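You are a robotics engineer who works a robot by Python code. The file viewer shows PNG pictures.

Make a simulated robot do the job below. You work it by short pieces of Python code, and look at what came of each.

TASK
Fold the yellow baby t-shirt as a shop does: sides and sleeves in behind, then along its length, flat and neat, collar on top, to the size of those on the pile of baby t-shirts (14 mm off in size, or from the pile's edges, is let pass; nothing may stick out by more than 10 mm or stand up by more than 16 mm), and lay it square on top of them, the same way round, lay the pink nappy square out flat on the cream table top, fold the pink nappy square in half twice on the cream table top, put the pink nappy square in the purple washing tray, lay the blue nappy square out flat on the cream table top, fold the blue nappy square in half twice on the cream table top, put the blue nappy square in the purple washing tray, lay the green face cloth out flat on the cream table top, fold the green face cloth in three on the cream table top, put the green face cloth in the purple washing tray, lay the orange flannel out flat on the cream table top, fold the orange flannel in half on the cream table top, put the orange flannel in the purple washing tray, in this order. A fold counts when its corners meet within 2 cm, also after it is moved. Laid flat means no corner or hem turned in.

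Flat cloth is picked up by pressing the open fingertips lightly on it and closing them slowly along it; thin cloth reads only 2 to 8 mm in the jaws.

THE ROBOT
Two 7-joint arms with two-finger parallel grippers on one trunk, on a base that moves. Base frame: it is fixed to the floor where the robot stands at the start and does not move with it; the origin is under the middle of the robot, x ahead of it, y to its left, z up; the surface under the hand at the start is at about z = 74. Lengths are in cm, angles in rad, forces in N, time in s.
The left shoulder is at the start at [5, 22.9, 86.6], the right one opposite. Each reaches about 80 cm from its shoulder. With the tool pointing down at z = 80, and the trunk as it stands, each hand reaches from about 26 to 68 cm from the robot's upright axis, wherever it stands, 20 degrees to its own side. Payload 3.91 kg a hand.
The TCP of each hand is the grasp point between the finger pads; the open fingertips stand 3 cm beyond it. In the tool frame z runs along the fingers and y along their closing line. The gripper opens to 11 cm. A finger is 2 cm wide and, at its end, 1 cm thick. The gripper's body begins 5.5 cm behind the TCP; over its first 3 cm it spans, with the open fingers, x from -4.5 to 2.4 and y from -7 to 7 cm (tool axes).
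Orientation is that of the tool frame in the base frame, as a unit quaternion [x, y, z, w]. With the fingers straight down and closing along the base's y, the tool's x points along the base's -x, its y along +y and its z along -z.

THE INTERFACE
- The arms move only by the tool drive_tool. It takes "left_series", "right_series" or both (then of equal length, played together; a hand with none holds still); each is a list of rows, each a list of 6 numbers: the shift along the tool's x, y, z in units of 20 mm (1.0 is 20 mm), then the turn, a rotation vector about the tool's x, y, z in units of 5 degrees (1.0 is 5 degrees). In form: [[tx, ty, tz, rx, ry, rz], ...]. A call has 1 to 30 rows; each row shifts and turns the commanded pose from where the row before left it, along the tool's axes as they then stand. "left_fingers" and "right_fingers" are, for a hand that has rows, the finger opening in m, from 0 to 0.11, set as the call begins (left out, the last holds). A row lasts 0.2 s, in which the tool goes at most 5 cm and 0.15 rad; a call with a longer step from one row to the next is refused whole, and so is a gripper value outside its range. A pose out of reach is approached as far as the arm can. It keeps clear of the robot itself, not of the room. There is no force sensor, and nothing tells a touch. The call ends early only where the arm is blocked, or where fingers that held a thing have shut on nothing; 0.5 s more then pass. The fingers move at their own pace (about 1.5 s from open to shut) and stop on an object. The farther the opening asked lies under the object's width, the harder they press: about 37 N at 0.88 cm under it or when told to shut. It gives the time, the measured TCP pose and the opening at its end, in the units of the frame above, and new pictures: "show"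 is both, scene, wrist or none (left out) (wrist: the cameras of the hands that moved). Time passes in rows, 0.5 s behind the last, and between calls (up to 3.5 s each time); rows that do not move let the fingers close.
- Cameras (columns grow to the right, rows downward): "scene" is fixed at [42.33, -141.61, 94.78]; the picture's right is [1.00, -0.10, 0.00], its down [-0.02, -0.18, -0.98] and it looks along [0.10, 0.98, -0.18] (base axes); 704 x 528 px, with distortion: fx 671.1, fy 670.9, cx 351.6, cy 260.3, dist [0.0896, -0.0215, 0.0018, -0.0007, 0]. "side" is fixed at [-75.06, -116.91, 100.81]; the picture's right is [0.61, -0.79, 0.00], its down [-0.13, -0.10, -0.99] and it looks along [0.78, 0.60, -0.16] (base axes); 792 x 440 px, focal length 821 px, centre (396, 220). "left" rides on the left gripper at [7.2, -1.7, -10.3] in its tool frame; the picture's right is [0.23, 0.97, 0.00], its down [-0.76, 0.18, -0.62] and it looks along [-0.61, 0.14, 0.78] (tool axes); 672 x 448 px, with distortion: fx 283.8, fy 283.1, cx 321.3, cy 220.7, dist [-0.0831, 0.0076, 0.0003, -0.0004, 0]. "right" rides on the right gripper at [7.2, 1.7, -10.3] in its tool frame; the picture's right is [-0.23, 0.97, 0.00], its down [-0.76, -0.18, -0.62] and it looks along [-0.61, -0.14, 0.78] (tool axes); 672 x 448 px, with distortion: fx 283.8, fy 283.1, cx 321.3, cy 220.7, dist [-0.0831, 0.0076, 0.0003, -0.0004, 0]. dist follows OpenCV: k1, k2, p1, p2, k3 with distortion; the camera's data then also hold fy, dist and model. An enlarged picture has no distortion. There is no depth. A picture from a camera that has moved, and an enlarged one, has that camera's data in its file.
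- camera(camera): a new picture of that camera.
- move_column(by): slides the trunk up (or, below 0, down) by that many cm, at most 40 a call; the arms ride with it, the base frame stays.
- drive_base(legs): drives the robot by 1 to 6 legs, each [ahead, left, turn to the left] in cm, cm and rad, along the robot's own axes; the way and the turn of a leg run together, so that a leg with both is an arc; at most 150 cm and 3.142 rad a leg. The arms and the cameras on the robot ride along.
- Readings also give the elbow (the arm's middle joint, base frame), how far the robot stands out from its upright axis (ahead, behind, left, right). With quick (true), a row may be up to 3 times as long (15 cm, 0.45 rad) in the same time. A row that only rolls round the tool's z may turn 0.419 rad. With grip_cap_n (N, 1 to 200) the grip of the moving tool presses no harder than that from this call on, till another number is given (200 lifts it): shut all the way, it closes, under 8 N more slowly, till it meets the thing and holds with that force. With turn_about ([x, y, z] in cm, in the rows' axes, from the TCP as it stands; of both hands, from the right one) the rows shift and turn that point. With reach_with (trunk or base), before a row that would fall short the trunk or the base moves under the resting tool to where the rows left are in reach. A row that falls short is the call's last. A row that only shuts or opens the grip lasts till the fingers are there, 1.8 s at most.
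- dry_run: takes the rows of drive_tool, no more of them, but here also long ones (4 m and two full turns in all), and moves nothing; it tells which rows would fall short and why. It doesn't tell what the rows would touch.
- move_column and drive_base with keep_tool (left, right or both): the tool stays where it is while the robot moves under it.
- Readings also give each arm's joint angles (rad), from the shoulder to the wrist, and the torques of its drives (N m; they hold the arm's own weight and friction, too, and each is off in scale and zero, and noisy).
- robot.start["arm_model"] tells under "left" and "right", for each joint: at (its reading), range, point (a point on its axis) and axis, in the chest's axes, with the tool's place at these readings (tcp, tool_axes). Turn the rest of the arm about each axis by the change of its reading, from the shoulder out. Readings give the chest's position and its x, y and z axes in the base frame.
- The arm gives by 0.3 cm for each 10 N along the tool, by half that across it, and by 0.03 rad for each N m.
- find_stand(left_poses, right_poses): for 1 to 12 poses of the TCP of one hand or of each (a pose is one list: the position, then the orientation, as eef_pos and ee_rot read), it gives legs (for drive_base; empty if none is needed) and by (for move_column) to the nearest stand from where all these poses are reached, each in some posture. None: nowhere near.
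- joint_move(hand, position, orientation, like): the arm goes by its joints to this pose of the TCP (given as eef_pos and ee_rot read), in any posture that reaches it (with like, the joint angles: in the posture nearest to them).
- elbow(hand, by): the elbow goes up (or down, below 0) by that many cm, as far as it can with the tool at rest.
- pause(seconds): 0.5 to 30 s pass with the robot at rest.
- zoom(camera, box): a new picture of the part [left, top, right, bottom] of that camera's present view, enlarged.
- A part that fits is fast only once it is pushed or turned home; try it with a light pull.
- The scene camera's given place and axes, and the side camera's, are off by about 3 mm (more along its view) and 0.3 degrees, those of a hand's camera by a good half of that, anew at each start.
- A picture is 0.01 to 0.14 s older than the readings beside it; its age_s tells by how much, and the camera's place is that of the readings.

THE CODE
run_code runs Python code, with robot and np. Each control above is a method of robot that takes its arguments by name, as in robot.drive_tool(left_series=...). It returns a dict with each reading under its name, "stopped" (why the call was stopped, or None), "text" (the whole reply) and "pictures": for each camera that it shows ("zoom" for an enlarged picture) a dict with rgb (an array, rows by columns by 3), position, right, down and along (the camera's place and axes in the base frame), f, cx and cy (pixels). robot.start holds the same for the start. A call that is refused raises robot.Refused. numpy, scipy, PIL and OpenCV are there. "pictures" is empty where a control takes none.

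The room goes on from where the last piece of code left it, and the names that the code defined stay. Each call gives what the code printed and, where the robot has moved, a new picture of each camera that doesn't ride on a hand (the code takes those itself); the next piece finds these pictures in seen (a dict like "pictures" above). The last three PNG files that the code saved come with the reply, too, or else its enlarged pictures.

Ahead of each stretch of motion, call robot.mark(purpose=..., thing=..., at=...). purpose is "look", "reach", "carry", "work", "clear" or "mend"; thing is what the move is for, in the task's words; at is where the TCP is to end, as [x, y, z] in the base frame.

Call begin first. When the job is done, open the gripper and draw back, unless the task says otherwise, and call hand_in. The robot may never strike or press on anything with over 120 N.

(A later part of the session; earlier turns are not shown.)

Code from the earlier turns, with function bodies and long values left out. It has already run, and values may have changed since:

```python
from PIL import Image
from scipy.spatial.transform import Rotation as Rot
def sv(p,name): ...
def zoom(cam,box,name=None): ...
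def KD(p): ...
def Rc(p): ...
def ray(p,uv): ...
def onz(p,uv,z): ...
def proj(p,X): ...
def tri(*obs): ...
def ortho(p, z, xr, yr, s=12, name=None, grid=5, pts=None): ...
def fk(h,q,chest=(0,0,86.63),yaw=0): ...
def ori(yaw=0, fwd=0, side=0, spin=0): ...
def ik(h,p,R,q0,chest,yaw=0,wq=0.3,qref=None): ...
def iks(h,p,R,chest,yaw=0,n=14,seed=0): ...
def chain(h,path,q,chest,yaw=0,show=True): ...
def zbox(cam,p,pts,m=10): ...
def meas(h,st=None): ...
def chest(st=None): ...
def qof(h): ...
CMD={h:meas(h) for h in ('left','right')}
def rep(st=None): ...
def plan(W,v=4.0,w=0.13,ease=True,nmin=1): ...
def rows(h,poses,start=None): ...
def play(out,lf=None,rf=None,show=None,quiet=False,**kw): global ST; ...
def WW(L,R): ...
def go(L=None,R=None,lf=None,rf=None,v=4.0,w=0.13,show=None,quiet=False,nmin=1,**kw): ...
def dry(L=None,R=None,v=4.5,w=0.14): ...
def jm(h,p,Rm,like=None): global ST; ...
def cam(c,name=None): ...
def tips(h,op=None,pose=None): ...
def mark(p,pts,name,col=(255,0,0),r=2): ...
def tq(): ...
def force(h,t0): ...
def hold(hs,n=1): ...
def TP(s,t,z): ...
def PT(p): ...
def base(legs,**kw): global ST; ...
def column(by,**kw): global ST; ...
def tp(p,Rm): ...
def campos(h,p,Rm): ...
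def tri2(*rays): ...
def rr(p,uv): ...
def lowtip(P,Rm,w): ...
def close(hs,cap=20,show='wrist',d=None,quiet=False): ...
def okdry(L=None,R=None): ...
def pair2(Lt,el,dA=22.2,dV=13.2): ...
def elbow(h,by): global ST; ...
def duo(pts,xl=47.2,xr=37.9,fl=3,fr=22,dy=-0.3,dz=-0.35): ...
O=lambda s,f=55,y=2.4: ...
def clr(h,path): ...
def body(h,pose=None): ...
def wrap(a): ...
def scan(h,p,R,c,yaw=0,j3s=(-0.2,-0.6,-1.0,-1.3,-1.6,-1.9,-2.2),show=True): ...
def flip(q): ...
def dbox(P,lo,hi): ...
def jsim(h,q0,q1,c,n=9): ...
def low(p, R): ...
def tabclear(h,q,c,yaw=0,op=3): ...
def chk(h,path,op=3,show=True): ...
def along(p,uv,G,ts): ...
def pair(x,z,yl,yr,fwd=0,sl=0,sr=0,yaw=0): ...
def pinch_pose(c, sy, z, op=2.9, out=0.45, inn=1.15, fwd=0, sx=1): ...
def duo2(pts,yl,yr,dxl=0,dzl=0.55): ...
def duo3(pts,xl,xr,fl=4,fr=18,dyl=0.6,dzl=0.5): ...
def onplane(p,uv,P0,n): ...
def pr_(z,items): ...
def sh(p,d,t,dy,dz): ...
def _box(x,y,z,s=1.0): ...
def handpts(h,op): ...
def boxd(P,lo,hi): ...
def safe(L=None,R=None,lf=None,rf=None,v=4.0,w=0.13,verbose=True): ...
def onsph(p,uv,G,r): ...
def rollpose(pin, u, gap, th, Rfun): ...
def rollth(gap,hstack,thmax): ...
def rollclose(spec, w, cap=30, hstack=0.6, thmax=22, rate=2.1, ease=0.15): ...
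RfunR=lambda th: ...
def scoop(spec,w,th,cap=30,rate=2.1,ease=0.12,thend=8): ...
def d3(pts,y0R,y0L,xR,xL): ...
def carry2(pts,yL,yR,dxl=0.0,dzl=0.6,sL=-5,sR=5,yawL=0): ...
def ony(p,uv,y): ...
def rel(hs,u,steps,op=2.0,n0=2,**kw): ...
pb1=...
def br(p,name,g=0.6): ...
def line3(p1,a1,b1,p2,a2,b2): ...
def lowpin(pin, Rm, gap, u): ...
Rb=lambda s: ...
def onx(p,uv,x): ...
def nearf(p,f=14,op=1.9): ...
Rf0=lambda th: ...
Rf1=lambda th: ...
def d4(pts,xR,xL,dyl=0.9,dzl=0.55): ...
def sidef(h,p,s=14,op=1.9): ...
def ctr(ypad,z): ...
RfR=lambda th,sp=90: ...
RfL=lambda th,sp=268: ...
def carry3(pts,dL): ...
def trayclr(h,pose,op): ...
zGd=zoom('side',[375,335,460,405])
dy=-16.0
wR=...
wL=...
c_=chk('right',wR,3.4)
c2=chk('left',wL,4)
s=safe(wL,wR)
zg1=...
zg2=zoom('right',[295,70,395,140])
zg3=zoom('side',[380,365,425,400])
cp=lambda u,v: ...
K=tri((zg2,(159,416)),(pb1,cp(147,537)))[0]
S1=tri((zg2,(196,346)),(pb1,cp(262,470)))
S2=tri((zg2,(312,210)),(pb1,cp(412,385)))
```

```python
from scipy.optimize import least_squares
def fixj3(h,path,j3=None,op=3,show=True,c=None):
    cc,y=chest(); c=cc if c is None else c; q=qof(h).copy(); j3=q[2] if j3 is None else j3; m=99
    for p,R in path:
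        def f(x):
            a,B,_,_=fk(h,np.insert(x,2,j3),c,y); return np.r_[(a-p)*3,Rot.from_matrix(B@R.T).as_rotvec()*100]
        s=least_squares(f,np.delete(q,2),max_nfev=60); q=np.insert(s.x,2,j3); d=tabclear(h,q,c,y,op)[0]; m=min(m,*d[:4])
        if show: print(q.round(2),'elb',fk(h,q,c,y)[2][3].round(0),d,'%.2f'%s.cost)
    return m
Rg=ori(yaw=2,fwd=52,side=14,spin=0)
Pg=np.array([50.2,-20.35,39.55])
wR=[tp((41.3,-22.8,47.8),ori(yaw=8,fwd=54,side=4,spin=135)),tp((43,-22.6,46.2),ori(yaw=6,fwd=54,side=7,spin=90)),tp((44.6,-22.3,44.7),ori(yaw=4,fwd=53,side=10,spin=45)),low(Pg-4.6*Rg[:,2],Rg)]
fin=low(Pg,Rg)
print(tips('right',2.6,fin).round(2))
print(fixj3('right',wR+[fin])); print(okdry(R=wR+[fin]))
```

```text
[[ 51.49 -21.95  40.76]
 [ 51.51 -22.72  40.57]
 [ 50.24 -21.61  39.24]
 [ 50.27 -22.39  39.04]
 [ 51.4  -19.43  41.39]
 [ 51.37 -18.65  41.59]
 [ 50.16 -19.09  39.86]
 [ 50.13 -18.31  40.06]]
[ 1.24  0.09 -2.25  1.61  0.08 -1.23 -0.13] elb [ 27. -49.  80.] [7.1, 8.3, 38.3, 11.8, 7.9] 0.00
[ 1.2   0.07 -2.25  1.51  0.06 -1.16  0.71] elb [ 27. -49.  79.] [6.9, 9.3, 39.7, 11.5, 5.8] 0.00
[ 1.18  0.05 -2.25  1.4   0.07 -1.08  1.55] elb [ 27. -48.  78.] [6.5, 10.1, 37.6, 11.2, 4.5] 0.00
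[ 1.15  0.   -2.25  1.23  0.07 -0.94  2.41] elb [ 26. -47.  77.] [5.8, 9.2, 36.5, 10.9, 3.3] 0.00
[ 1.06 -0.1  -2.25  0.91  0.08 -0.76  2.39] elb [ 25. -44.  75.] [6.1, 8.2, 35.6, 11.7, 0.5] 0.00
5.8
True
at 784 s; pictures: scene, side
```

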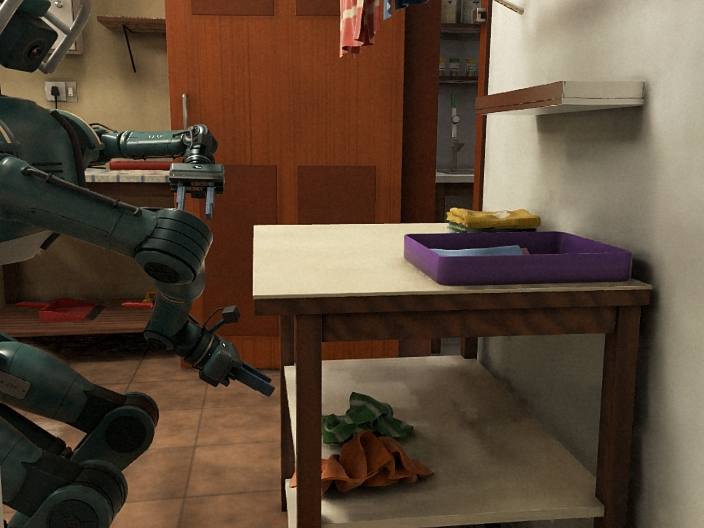

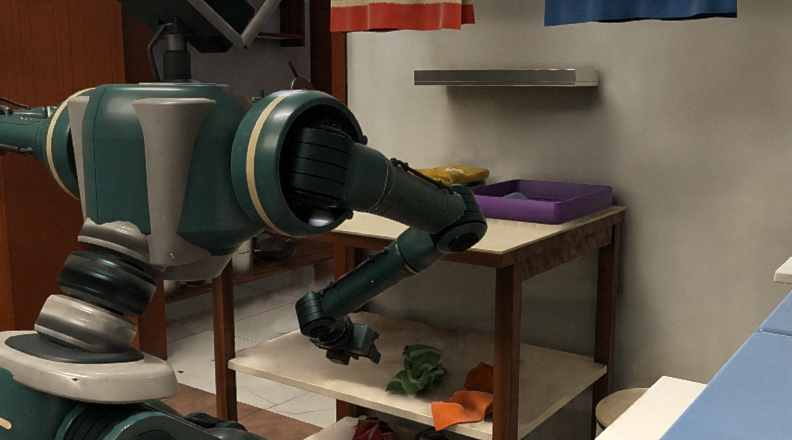

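```python
robot.mark(purpose='reach',thing='green face cloth',at=list(fin[0]))
go(R=wR,rf=2.9,v=3,w=0.145)
print(tabclear('right',qof('right'),*chest())[0])
pg2=cam('right','r.png'); zg4=zoom('right',[230,80,430,220]); br(zg4,'a.png',0.65)
zg5=zoom('side',[360,350,430,400]); br(zg5,'d.png',0.65)
```

```text
left [23.98  2.18 81.11] d [-0.02  0.02  0.03] 0.4deg open 4.51 q [ 1.22  1.7  -1.12  2.2  -0.76  1.25 -1.12] elb [-3. 29. 92.]
right [ 44.93 -21.74  44.88] d [0.05 0.12 0.03] 0.3deg open 2.94 q [ 0.45  0.08 -1.1   1.23 -0.41 -0.81  1.46] elb [ 13. -49.  63.]
t 789.1 chest [-6.52, -25.07, 90.83] stopped None
[12.1, 10.6, 36.4, 15.2, 3.3]
at 789 s; pictures: scene, side, r.png, a.png, d.png
```

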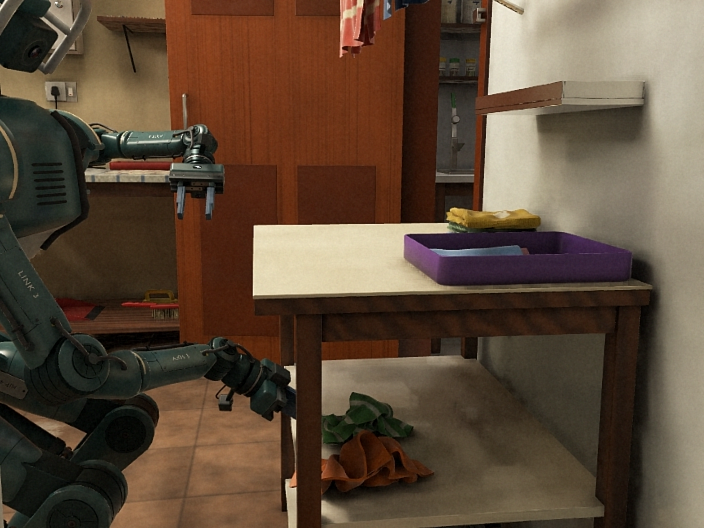

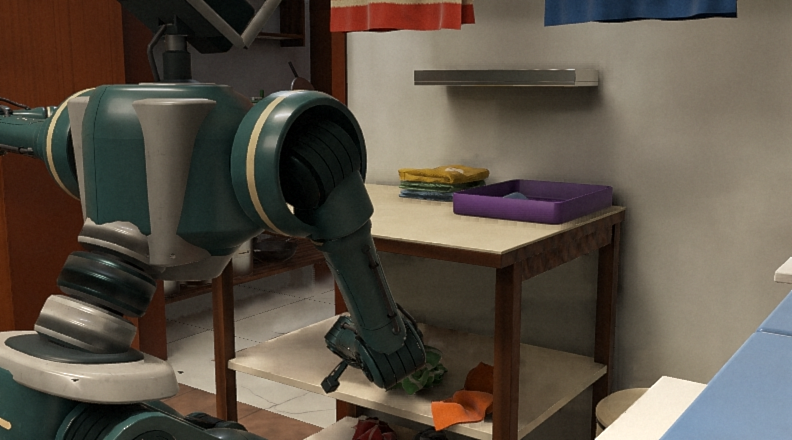

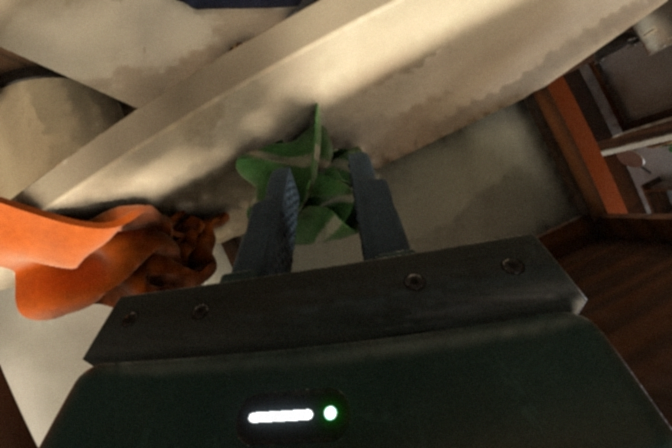

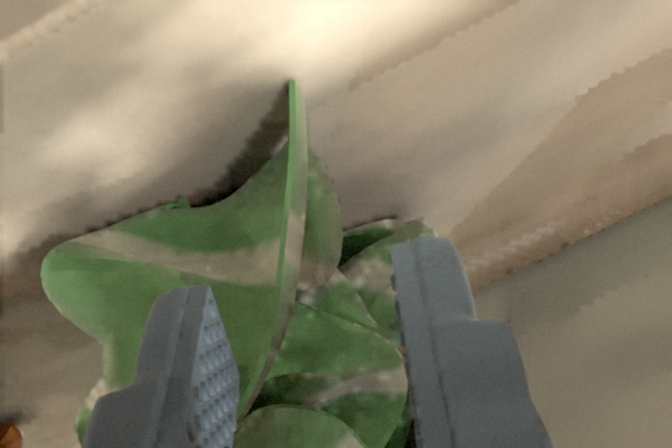

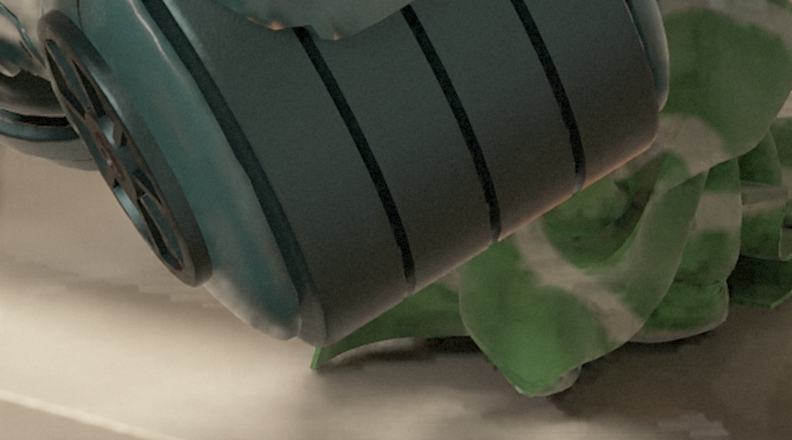

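```python
K2=tri((zg4,(294,80)),(zg2,(159,416))); print(K2, onz(zg4,(294,80),38.8), 'stripe',tri((zg4,(286,240)),(zg2,(196,346))))
Kc=np.array(K2[0]); 
Pg=np.array([Kc[0]+1.35,Kc[1]-0.1,39.5]); fin=low(Pg,Rg)
T=tips('right',2.9,fin); print(T.round(2))
if okdry(R=[fin]):
    go(R=[fin],v=1.1,w=0.08)
    zg6=zoom('right',[230,110,430,250]); br(zg6,'a.png',0.65)
```

```text
(array([ 48.99, -19.94,  38.72]), [0.17, 0.17]) [ 48.90387746 -19.78600263  38.8       ] stripe (array([ 48.2 , -21.24,  41.66]), [0.07, 0.07])
[[ 51.63 -21.78  40.68]
 [ 51.66 -22.56  40.48]
 [ 50.39 -21.45  39.15]
 [ 50.42 -22.22  38.96]
 [ 51.53 -18.97  41.38]
 [ 51.51 -18.2   41.57]
 [ 50.29 -18.63  39.85]
 [ 50.26 -17.86  40.04]]
left [23.98  2.18 81.11] d [-0.02  0.02  0.03] 0.4deg open 4.51 q [ 1.22  1.7  -1.12  2.2  -0.76  1.25 -1.12] elb [-3. 29. 92.]
right [ 48.61 -20.64  42.18] d [-0.    0.1   0.12] 0.2deg open 2.94 q [ 0.53 -0.06 -1.07  0.9  -0.45 -0.64  1.52] elb [ 15. -45.  65.]
t 790.8 chest [-6.52, -25.07, 90.83] stopped None
at 791 s; pictures: scene, side, a.png
```

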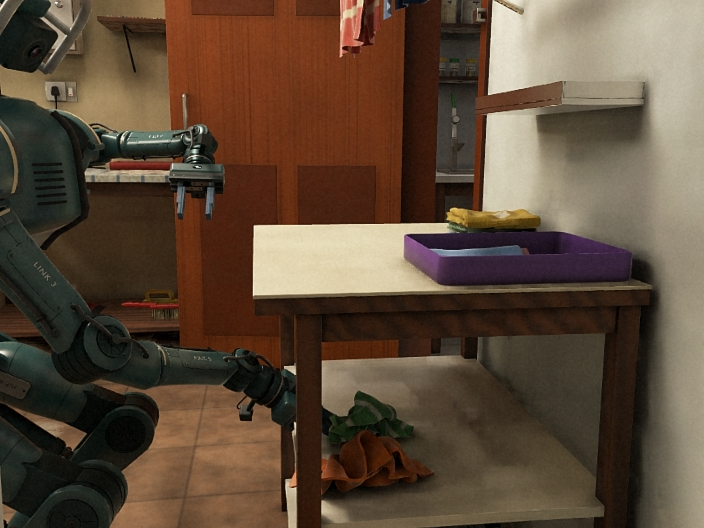

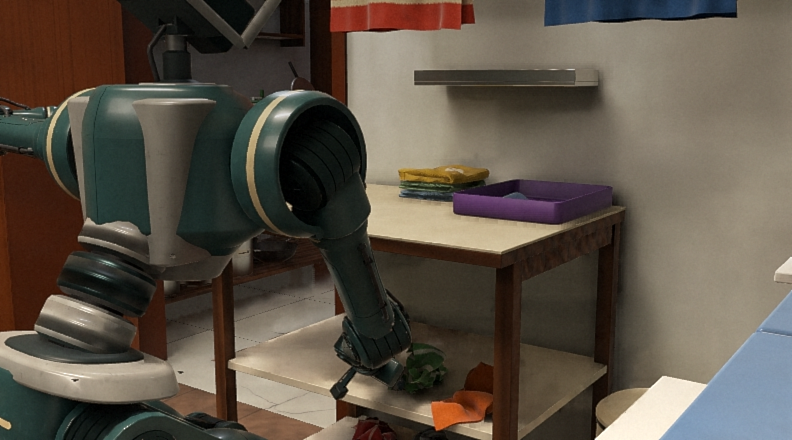

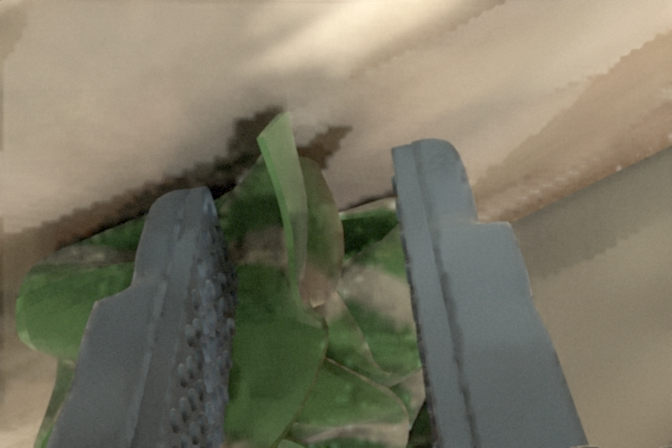

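```python
zs=zoom('scene',[315,400,375,450]); br(zs,'s.png',0.6); zd=zoom('side',[370,355,440,405]); br(zd,'d.png',0.6)
print(proj(zs,tips('right')).round(0)); print(proj(zd,tips('right')).round(0))
p,Rm=meas('right'); o=np.array(zg6['position'])
for uv in [(258,138),(290,113),(290,260)]:
    d=ray(zg6,uv)[0]; print(uv,[((o+d*t).round(1),(Rm.T@(o+d*t-p)).round(1)) for t in (13.5,14.5,15.5)])
```

```text
[[280. 303.]
 [286. 332.]
 [210. 378.]
 [214. 407.]
 [262. 201.]
 [257. 173.]
 [193. 275.]
 [189. 247.]]
[[372. 261.]
 [399. 276.]
 [327. 337.]
 [355. 352.]
 [271. 206.]
 [244. 191.]
 [226. 281.]
 [199. 266.]]
(258, 138) [(array([ 48.9, -20.4,  39.5]), array([ 1.9, -0.4,  1.9])), (array([ 49.9, -20.4,  39.2]), array([ 1.5, -0.6,  2.8])), (array([ 50.9, -20.5,  38.9]), array([ 1.1, -0.7,  3.7]))]
(290, 113) [(array([ 48.9, -19.8,  39.4]), array([2.1, 0.1, 2.1])), (array([ 49.9, -19.8,  39.1]), array([1.7, 0. , 3. ])), (array([ 50.8, -19.8,  38.8]), array([ 1.3, -0.1,  3.9]))]
(290, 260) [(array([ 49.3, -20.7,  41.3]), array([ 0.2, -0.3,  1.1])), (array([ 50.3, -20.8,  41.1]), array([-0.3, -0.5,  1.9])), (array([ 51.3, -20.9,  41. ]), array([-0.8, -0.6,  2.8]))]
at 791 s; pictures: s.png, d.png
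```

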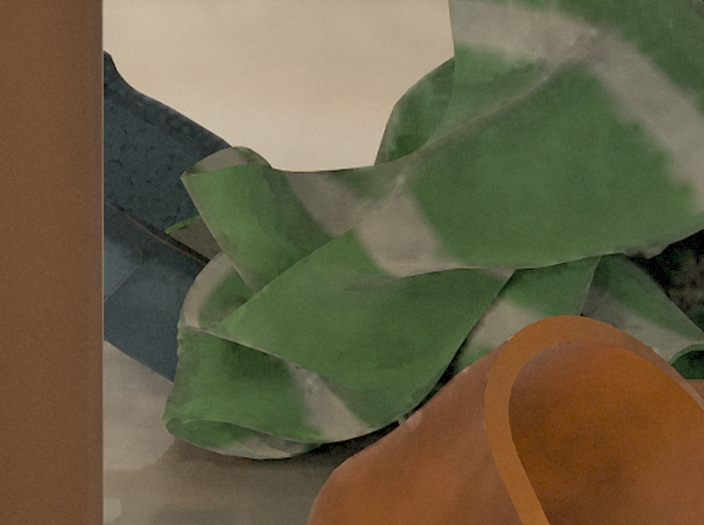

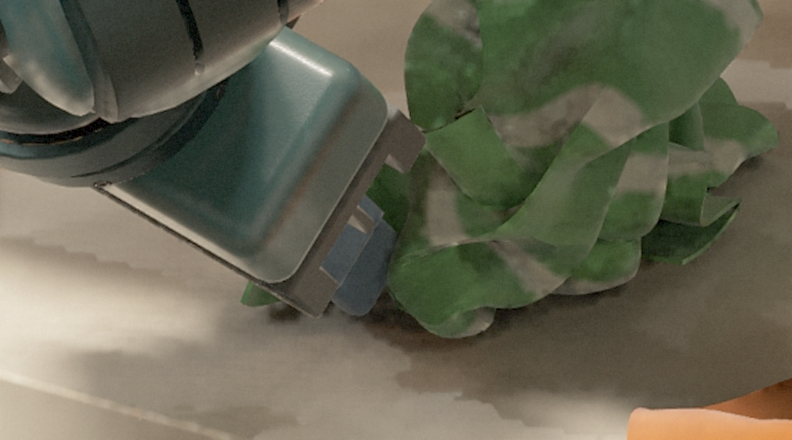

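```python
print(tri((zg6,(258,138)),(zd,(238,338))),tri((zg6,(290,113)),(zd,(238,338))))
close(['right'],cap=30,d={'right':(0.35,-0.05,-0.25)},show=None)
zg7=zoom('right',[250,110,400,230]); br(zg7,'a.png',0.65); zd=zoom('side',[370,355,440,405]); br(zd,'d.png',0.6)
```

```text
(array([ 48.37, -20.34,  39.64]), [0.01, 0.01]) (array([ 49.07, -19.79,  39.29]), [0.02, 0.02])
left [23.97  2.18 81.11] d [-0.03  0.02  0.03] 0.4deg open 4.51 q [ 1.22  1.7  -1.12  2.2  -0.76  1.25 -1.12] elb [-3. 29. 92.]
right [ 48.97 -20.64  41.94] d [0.01 0.15 0.13] 0.2deg open 0.2 q [ 0.54 -0.07 -1.07  0.86 -0.46 -0.62  1.53] elb [ 15. -44.  65.]
t 793.0 chest [-6.53, -25.07, 90.83] stopped None
at 793 s; pictures: scene, side, a.png, d.png
```

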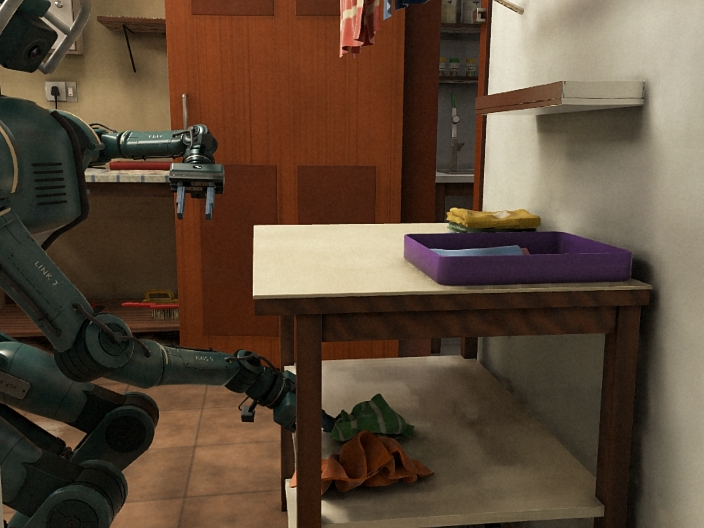

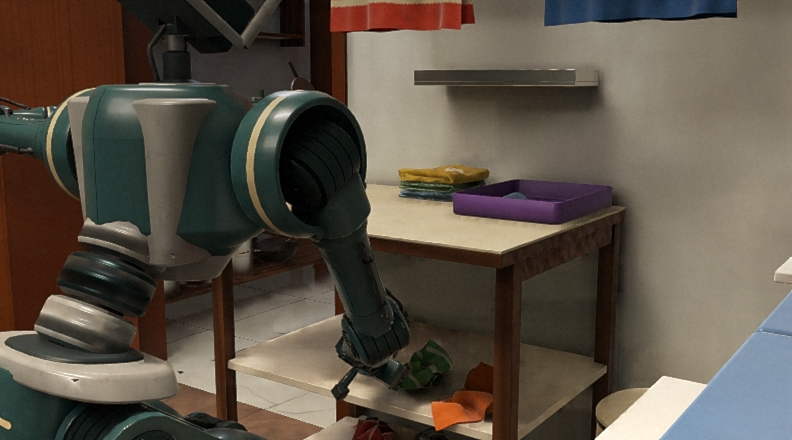

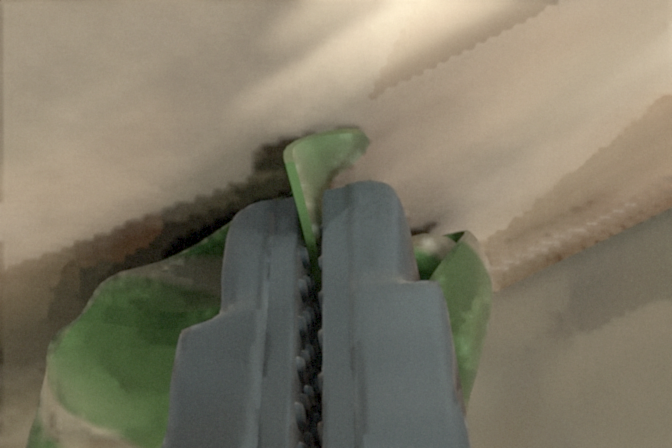

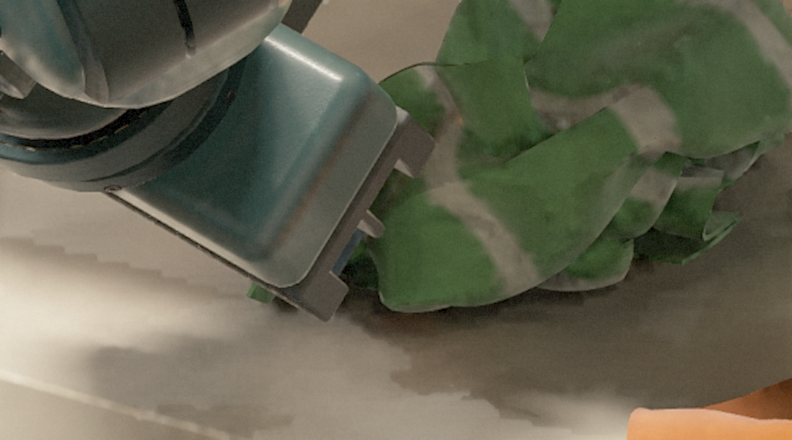

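```python
wR=[tp((50.3,-20.3,43),ori(yaw=2,fwd=52,side=12,spin=2)),tp((40.5,-22,49),ori(yaw=3,fwd=49,side=8,spin=15)),tp((32,-25,58),ori(yaw=3,fwd=36,side=2,spin=38)),tp((29.5,-29,72),ori(yaw=2,fwd=21,side=-6,spin=65)),tp((29,-32,85),ori(fwd=8,side=-16,spin=90))]
c_=chk('right',wR,0.3); s_=safe(R=wR); print(c_,s_)
if c_>3 and s_[0]>3 and okdry(R=wR):
    robot.mark(purpose='carry',thing='green face cloth',at=list(wR[-1][0]))
    go(R=wR,v=[2,3,3.2,3.2,3],w=0.13)
    ps=cam('scene'); pd2=cam('side')
    zs=zoom('scene',[120,150,300,420],'s.png'); zd=zoom('side',[250,170,450,420],'d.png'); pr=cam('right','r.png')
```

```text
[ 0.59  0.02 -1.21  1.06 -0.33 -0.8   1.5 ] elb [ 16. -47.  65.] wr [ 33. -24.  56.] [10.6, 8.6, 35.3, 14.9, 3.6]
[ 0.54  0.23 -1.33  1.66 -0.23 -1.23  1.18] elb [ 15. -53.  65.] wr [ 24. -25.  63.] [10.0, 8.8, 37.2, 16.9, 10.3]
[ 1.17  0.3  -1.78  2.11  0.46 -1.63  1.16] elb [ 26. -55.  79.] wr [ 19. -26.  76.] [6.3, 10.1, 42.0, 14.6, 22.4]
[ 1.88  0.31 -1.77  2.2   1.42 -1.51  0.69] elb [ 27. -56. 100.] wr [ 22. -27.  92.] [6.2, 10.9, 46.5, 18.2, 36.2]
[ 2.32  0.29 -1.82  1.92  2.08 -1.62 -0.13] elb [ 21. -55. 111.] wr [ 26. -26. 106.] [13.0, 18.1, 51.2, 21.8, 48.3]
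hand-hand [28.4 26.1 24.9 24.1 23.1 22.1 21.2 20.2 19.6 19.3 19.4 19.9 20.6 21.6
 22.9 24.4 25.7 26. ] {}
6.2 (np.float64(19.251438225152576), np.float64(23.02712102798089))
left [23.98  2.17 81.12] d [-0.02  0.01  0.04] 0.4deg open 4.51 q [ 1.23  1.7  -1.13  2.2  -0.76  1.25 -1.12] elb [-3. 29. 92.]
right [ 28.6  -31.16  87.95] d [0.02 0.02 0.09] 0.4deg open 0.2 q [ 1.97  0.32 -1.46  1.92  1.87 -1.94  0.01] elb [ 26. -56. 103.]
t 797.5 chest [-6.51, -25.07, 90.82] stopped None
at 799 s; pictures: scene, side, s.png, d.png, r.png
```

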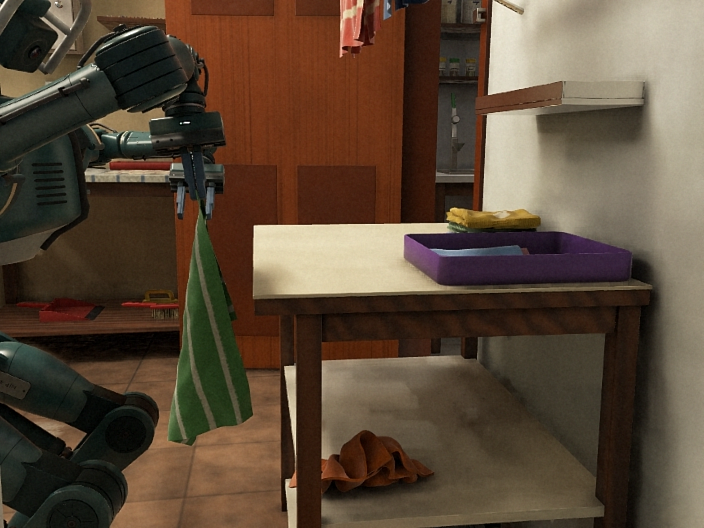

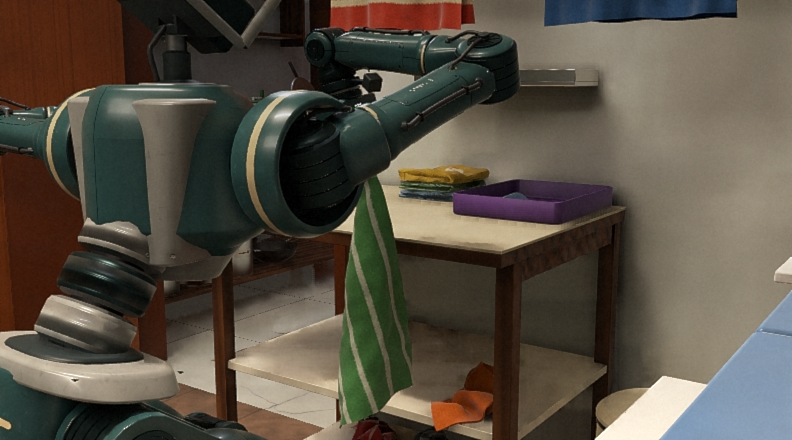

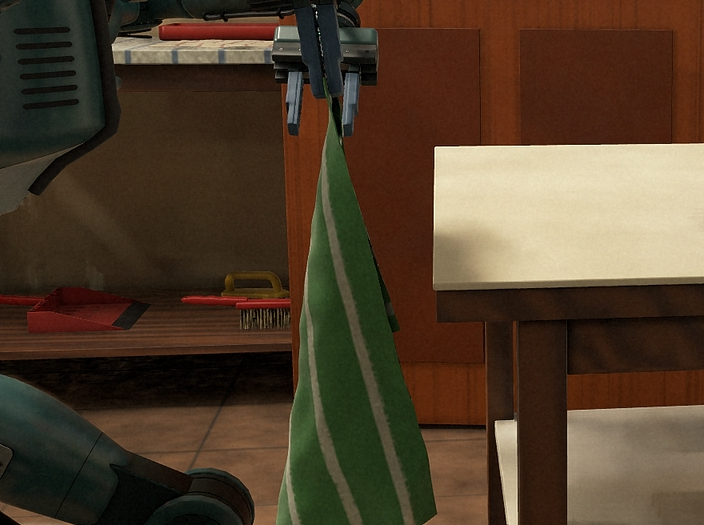

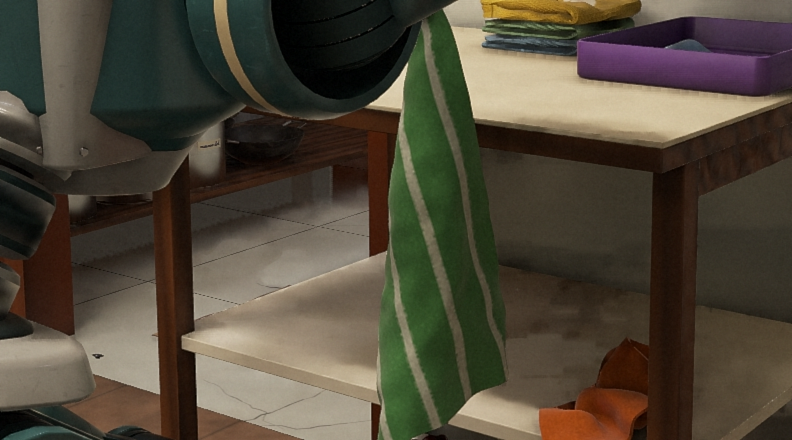

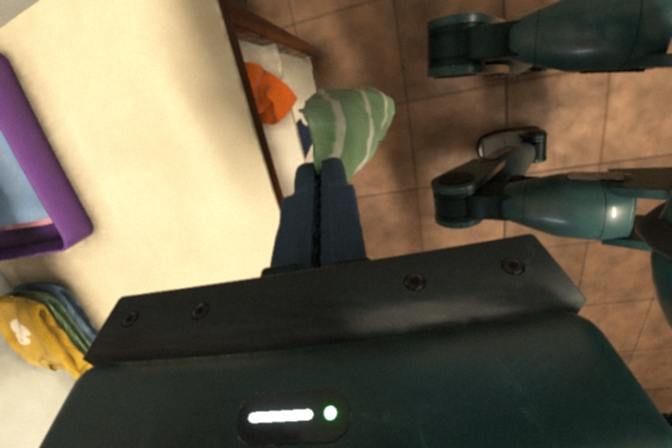

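```python
wL=[tp((24,-14,66.5),ori(side=-72,spin=90))]
wR=[tp((27,-32,85),ori(yaw=14,fwd=6,side=-14,spin=90))]
c_=chk('left',wL,4.5); s_=safe(L=wL,R=wR)
if c_>2 and s_[0]>3 and okdry(L=wL,R=wR):
    robot.mark(purpose='reach',thing='green face cloth',at=[28,-23,66])
    go(L=wL,R=wR,v=2.2,w=0.08)
    ST=robot.pause(seconds=1.2)
    pl=cam('left','l.png'); zs=zoom('scene',[140,190,290,460],'s.png'); zd=zoom('side',[270,200,450,430],'d.png')
```

```text
[ 0.69  1.34 -1.27  2.16 -0.56  0.65 -1.72] elb [ 5. 27. 84.] wr [24.  7. 73.] [6.3, 10.8, 16.1, 33.1, 31.0]
hand-hand [25.7 25.1 24.3 23.6 23.5 23.6] {}
left [ 23.95 -11.12  67.36] d [-0.05  0.03 -0.07] 0.1deg open 4.51 q [ 0.84  1.35 -1.44  2.16 -0.5   0.63 -1.78] elb [ 6. 28. 85.]
right [ 26.51 -31.35  87.9 ] d [-0.01  0.03  0.01] 0.3deg open 0.2 q [ 2.11  0.37 -1.56  2.02  1.96 -1.76 -0.2 ] elb [ 24. -58. 106.]
t 803.8 chest [-6.52, -25.07, 90.82] stopped None
at 805 s; pictures: scene, side, l.png, s.png, d.png
```

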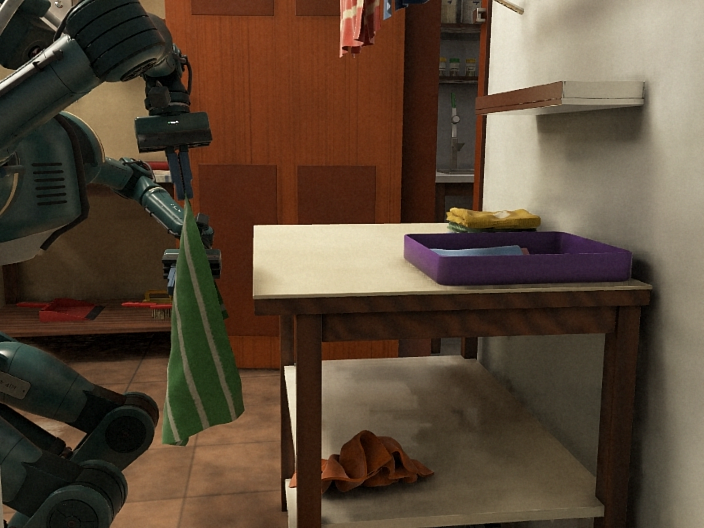

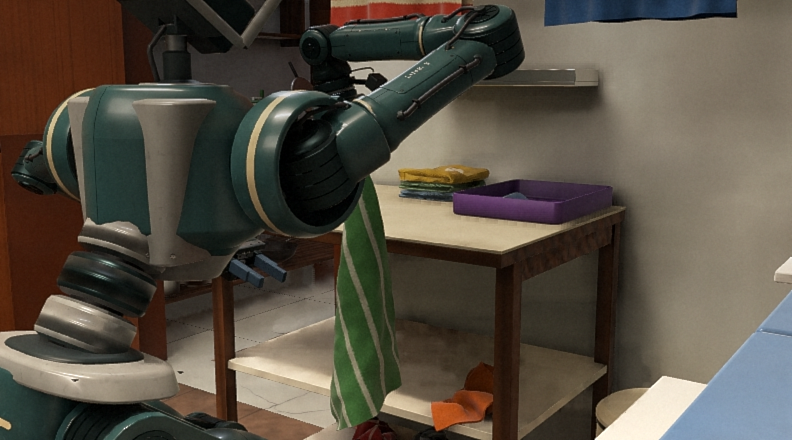

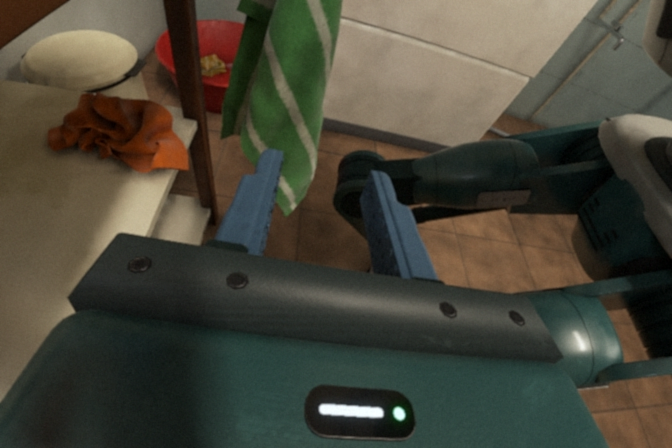

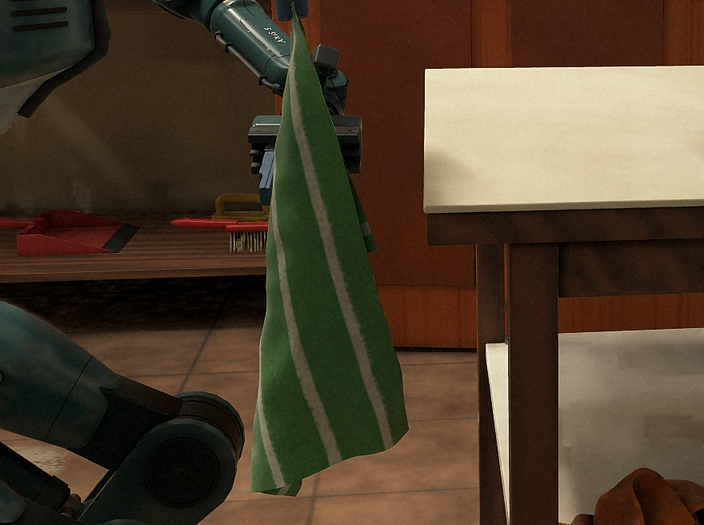

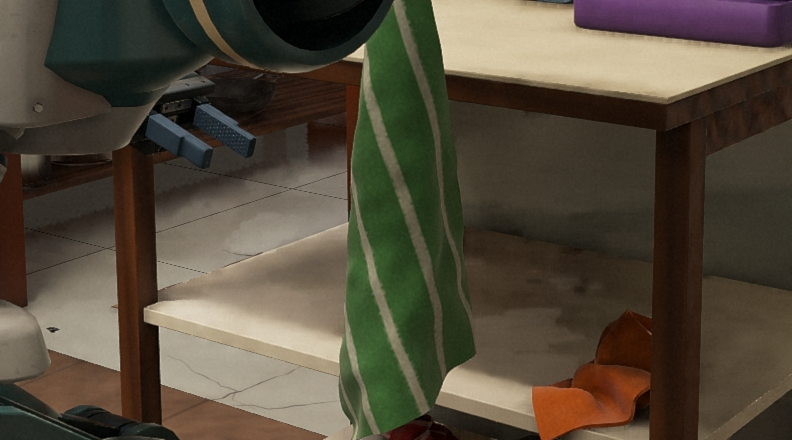

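```python
zl=zoom('left',[200,0,350,100]); br(zl,'a.png',0.65); zs=zoom('scene',[195,265,245,330]); br(zs,'s.png',0.65)
G=CMD['right'][0]+3*CMD['right'][1][:,2]
```

```text
at 805 s; pictures: a.png, s.png
```

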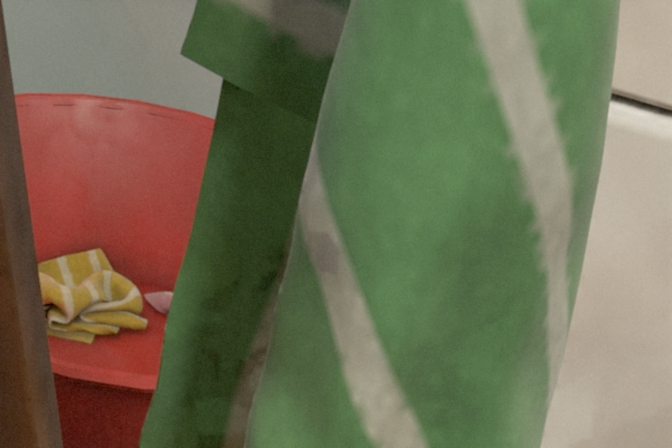

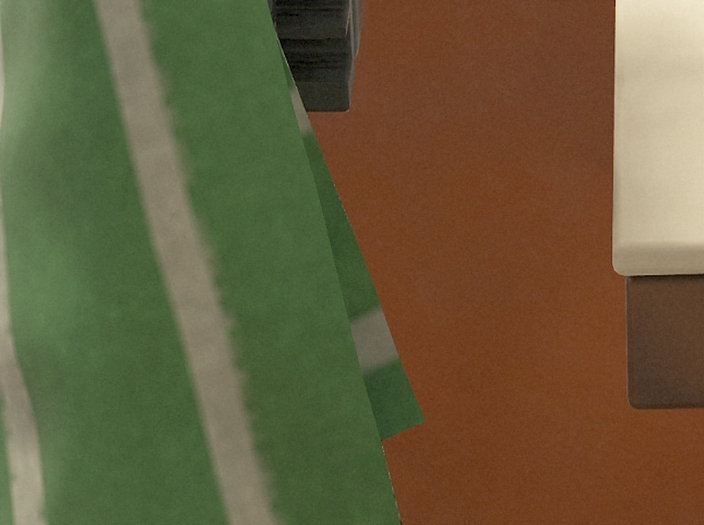

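```python
X=tri((zl,(181,53)),(zs,(424,421))); print(X,np.linalg.norm(X[0]-G),G)
print('bottom hem',line3(zl,(181,53),(310,120),zs,(424,421),(381,441)),'hem1',line3(zl,(181,53),(197,0),zs,(424,421),(383,308)))
zsb=zoom('scene',[140,190,290,460])
print('long corner',tri((zsb,(408,428)),(pl,(222,139))),'low',tri((zsb,(293,497)),(pl,(286,217))))
```

```text
(array([ 32.98, -32.48,  65.99]), [0.19, 0.19]) 19.93416414099172 [ 27. -32.  85.]
bottom hem [0.89 0.33 0.33] hem1 [ 0.33 -0.63 -0.7 ]
long corner (array([ 35.07, -32.38,  49.79]), [0.21, 0.21]) low (array([ 24.46, -27.46,  41.49]), [0.44, 0.44])
at 805 s; pictures: 1607_zoom.png
```

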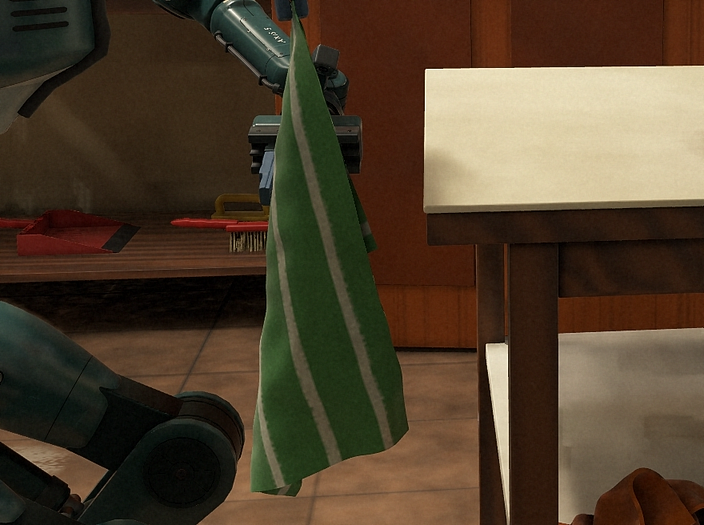

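```python
wR=[tp((26,-32,85),ori(yaw=88,fwd=6,side=-14,spin=90))]
wL=[tp((27.5,-19.5,67.5),ori(side=-74,spin=90))]
c_=chk('left',wL,4.0); clr('right',wR); s_=safe(L=wL,R=wR)
if c_>2 and s_[0]>3 and okdry(L=wL,R=wR):
    go(L=wL,R=wR,lf=3.6,v=1.0,w=0.08)
    ST=robot.pause(seconds=1.5)
    pl=cam('left','l.png'); zl=zoom('left',[220,20,430,160]); br(zl,'a.png',0.7); zd=zoom('side',[270,235,400,320]); br(zd,'d.png',0.7)
```

```text
[ 0.93  1.14 -1.45  2.1  -0.58  0.54 -1.61] elb [11. 25. 82.] wr [28.  2. 74.] [3.0, 7.6, 16.8, 26.9, 30.5]
[ 2.15  0.61 -1.55  2.23  1.92 -1.47 -1.49] elb [ 20. -64. 106.] wrist [ 20.6 -34.1 106.2] cam [ 29.7 -35.2  99.4]
hand-hand [23.1 22.4 21.8 21.3 20.9 20.7 20.7 20.6 20.2 19.8 19.7] {}
left [ 27.54 -16.58  68.34] d [0.04 0.04 0.01] 0.3deg open 3.61 q [ 0.92  1.14 -1.45  2.1  -0.59  0.54 -1.62] elb [11. 25. 82.]
right [ 25.33 -32.22  87.92] d [0.06 0.07 0.03] 0.1deg open 0.2 q [ 1.93  0.58 -1.32  2.23  1.83 -1.66 -1.43] elb [ 23. -64. 101.]
t 809.1 chest [-6.51, -25.07, 90.84] stopped None
at 811 s; pictures: scene, side, l.png, a.png, d.png
```

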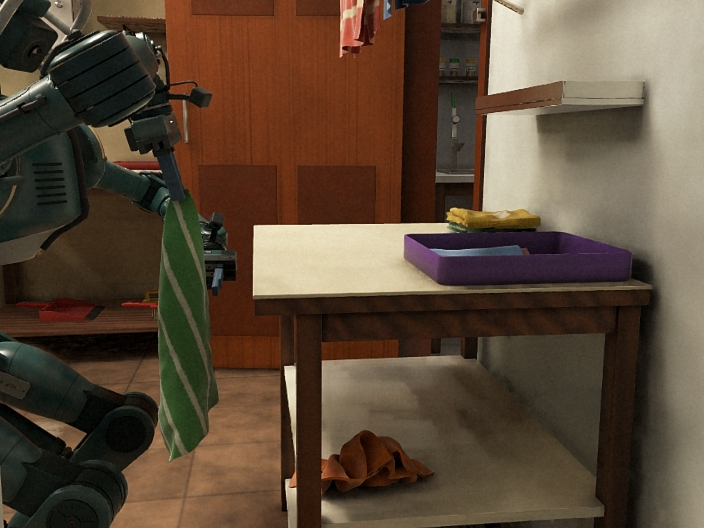

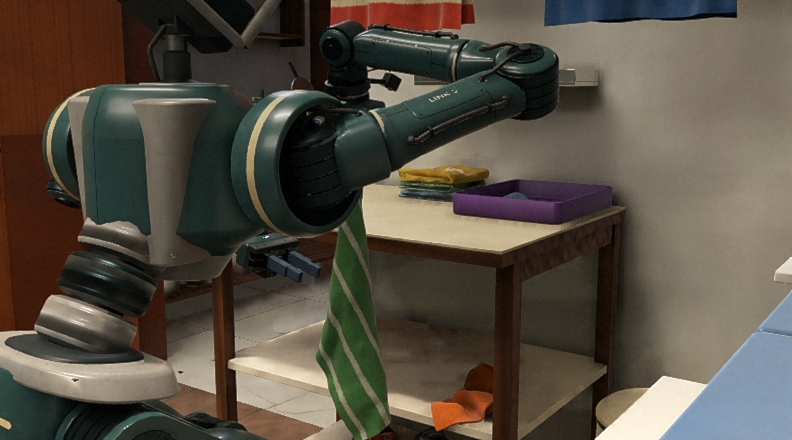

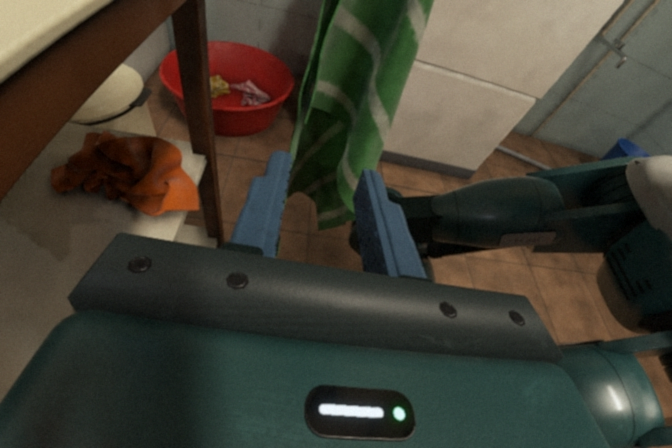

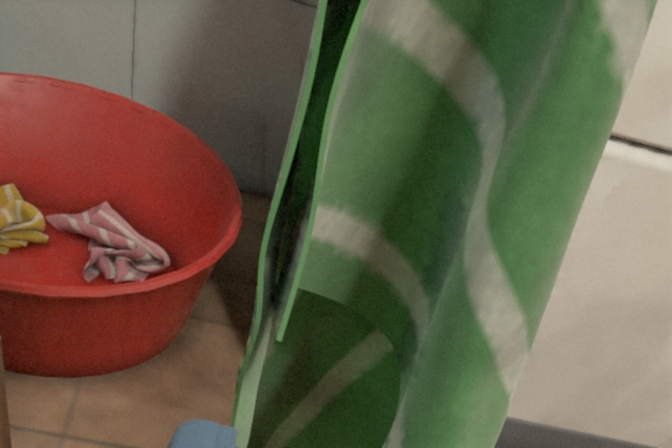

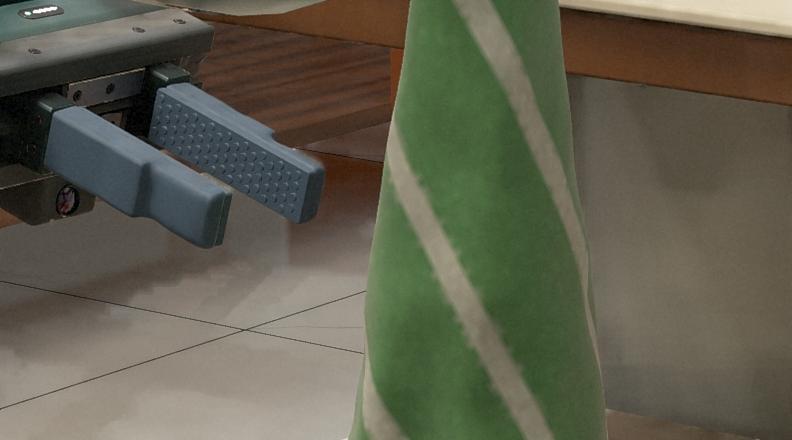

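```python
G=CMD['right'][0]+3*CMD['right'][1][:,2]; zl1=zl
print(onz(zl,(279,341),66.0), onsph(zl,(279,341),G,19.93))
X=onz(zl,(279,341),66.0)
Rq=ori(spin=90,side=-72,yaw=0); op=3.0
pre=X+np.array([-0.6-op/2,0,0])-1.45*Rq[:,0]-2.2*Rq[:,2]
wL=[tp(pre,Rq)]
c_=chk('left',wL,3.0); s_=safe(L=wL)
if c_>2 and s_[0]>3 and okdry(L=wL):
    go(L=wL,lf=op,v=1.5)
    pl=cam('left','l.png'); zl=zoom('left',[200,40,410,180]); br(zl,'a.png',0.7); zd=zoom('side',[270,235,400,320]); br(zd,'d.png',0.7)
```

```text
[ 28.70444099 -25.42608256  66.        ] ([array([ 28.9, -17.3,  71.8]), array([ 28.7, -24.3,  66.8])], np.float64(18.314773081754453))
[ 0.95  1.04 -1.53  2.1  -0.74  0.42 -1.5 ] elb [13. 23. 81.] wr [27. -2. 72.] [4.1, 8.6, 18.0, 24.5, 29.0]
hand-hand [19.2 17.8] {}
left [ 26.64 -19.94  66.26] d [0.04 0.09 0.03] 0.1deg open 3.02 q [ 0.96  1.04 -1.55  2.1  -0.71  0.42 -1.51] elb [13. 24. 81.]
right [ 25.33 -32.22  87.93] d [0.06 0.07 0.04] 0.2deg open 0.2 q [ 1.93  0.58 -1.32  2.23  1.83 -1.66 -1.43] elb [ 23. -63. 101.]
t 812.2 chest [-6.52, -25.07, 90.84] stopped None
at 813 s; pictures: scene, side, l.png, a.png, d.png
```

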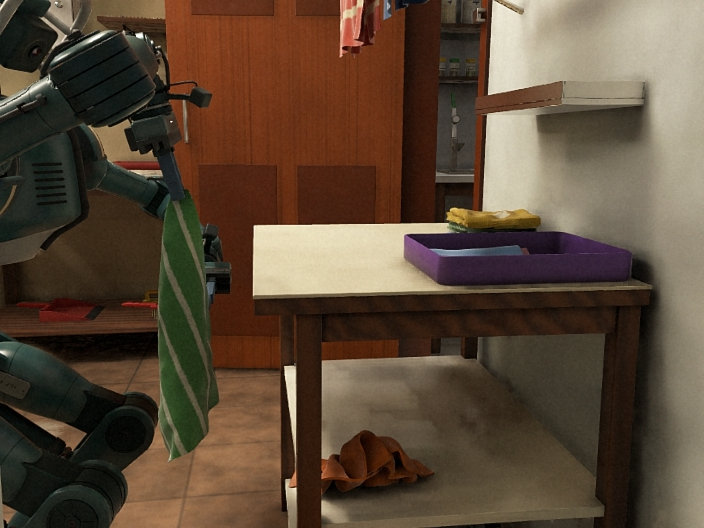

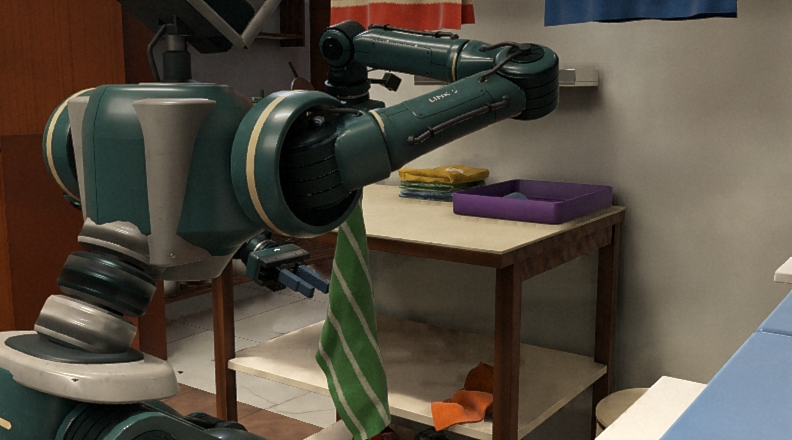

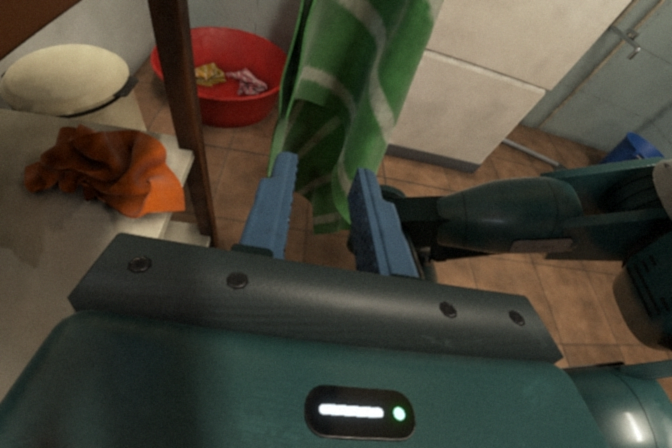

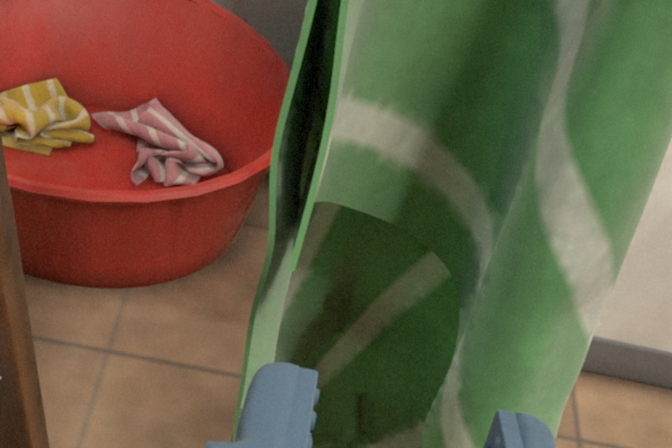

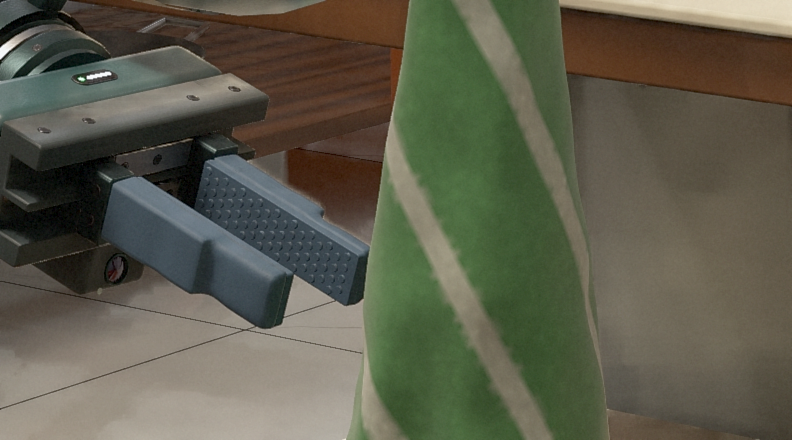

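```python
print(tri((zl1,(279,341)),(zl,(294,272))), 'stripe',tri((zl1,(316,207)),(zl,(337,92))),tri((zl1,(311,238)),(zl,(331,136))))
print(onz(zl,(294,272),66.0),onz(zl,(294,272),66.5),onsph(zl,(294,272),G,19.93))
zs=zoom('scene',[180,255,240,335]); br(zs,'s.png',0.7)
print(proj(zs,[[28.7,-25.4,66],[28.7,-24.3,66.8],[29.2,-26,66]]).round(0), proj(zs,tips('left')).round(0))
for uv in [(270,255),(255,310),(243,380)]: print(uv,ony(zl,uv,-25.5),ony(zl,uv,-26.5))
```

```text
(array([ 28.75, -24.85,  66.46]), [0.05, 0.05]) stripe (array([ 28.56, -24.36,  69.94]), [0.06, 0.06]) (array([ 28.53, -24.57,  69.19]), [0.06, 0.06])
[ 28.80341339 -25.50336768  66.        ] [ 28.7823739  -24.86436925  66.5       ] ([array([ 28.5, -15.9,  73.5]), array([ 28.8, -24.6,  66.7])], np.float64(30.529829231618038))
[[340. 341.]
 [344. 302.]
 [357. 346.]] [[334. 373.]
 [363. 372.]
 [329. 311.]
 [359. 310.]
 [221. 376.]
 [191. 376.]
 [215. 313.]
 [185. 314.]]
(270, 255) [ 29.28 -25.5   66.25] [ 29.35 -26.5   65.48]
(255, 310) [ 29.43 -25.5   64.92] [ 29.51 -26.5   64.06]
(243, 380) [ 29.52 -25.5   62.99] [ 29.6  -26.5   61.98]
at 813 s; pictures: s.png
```

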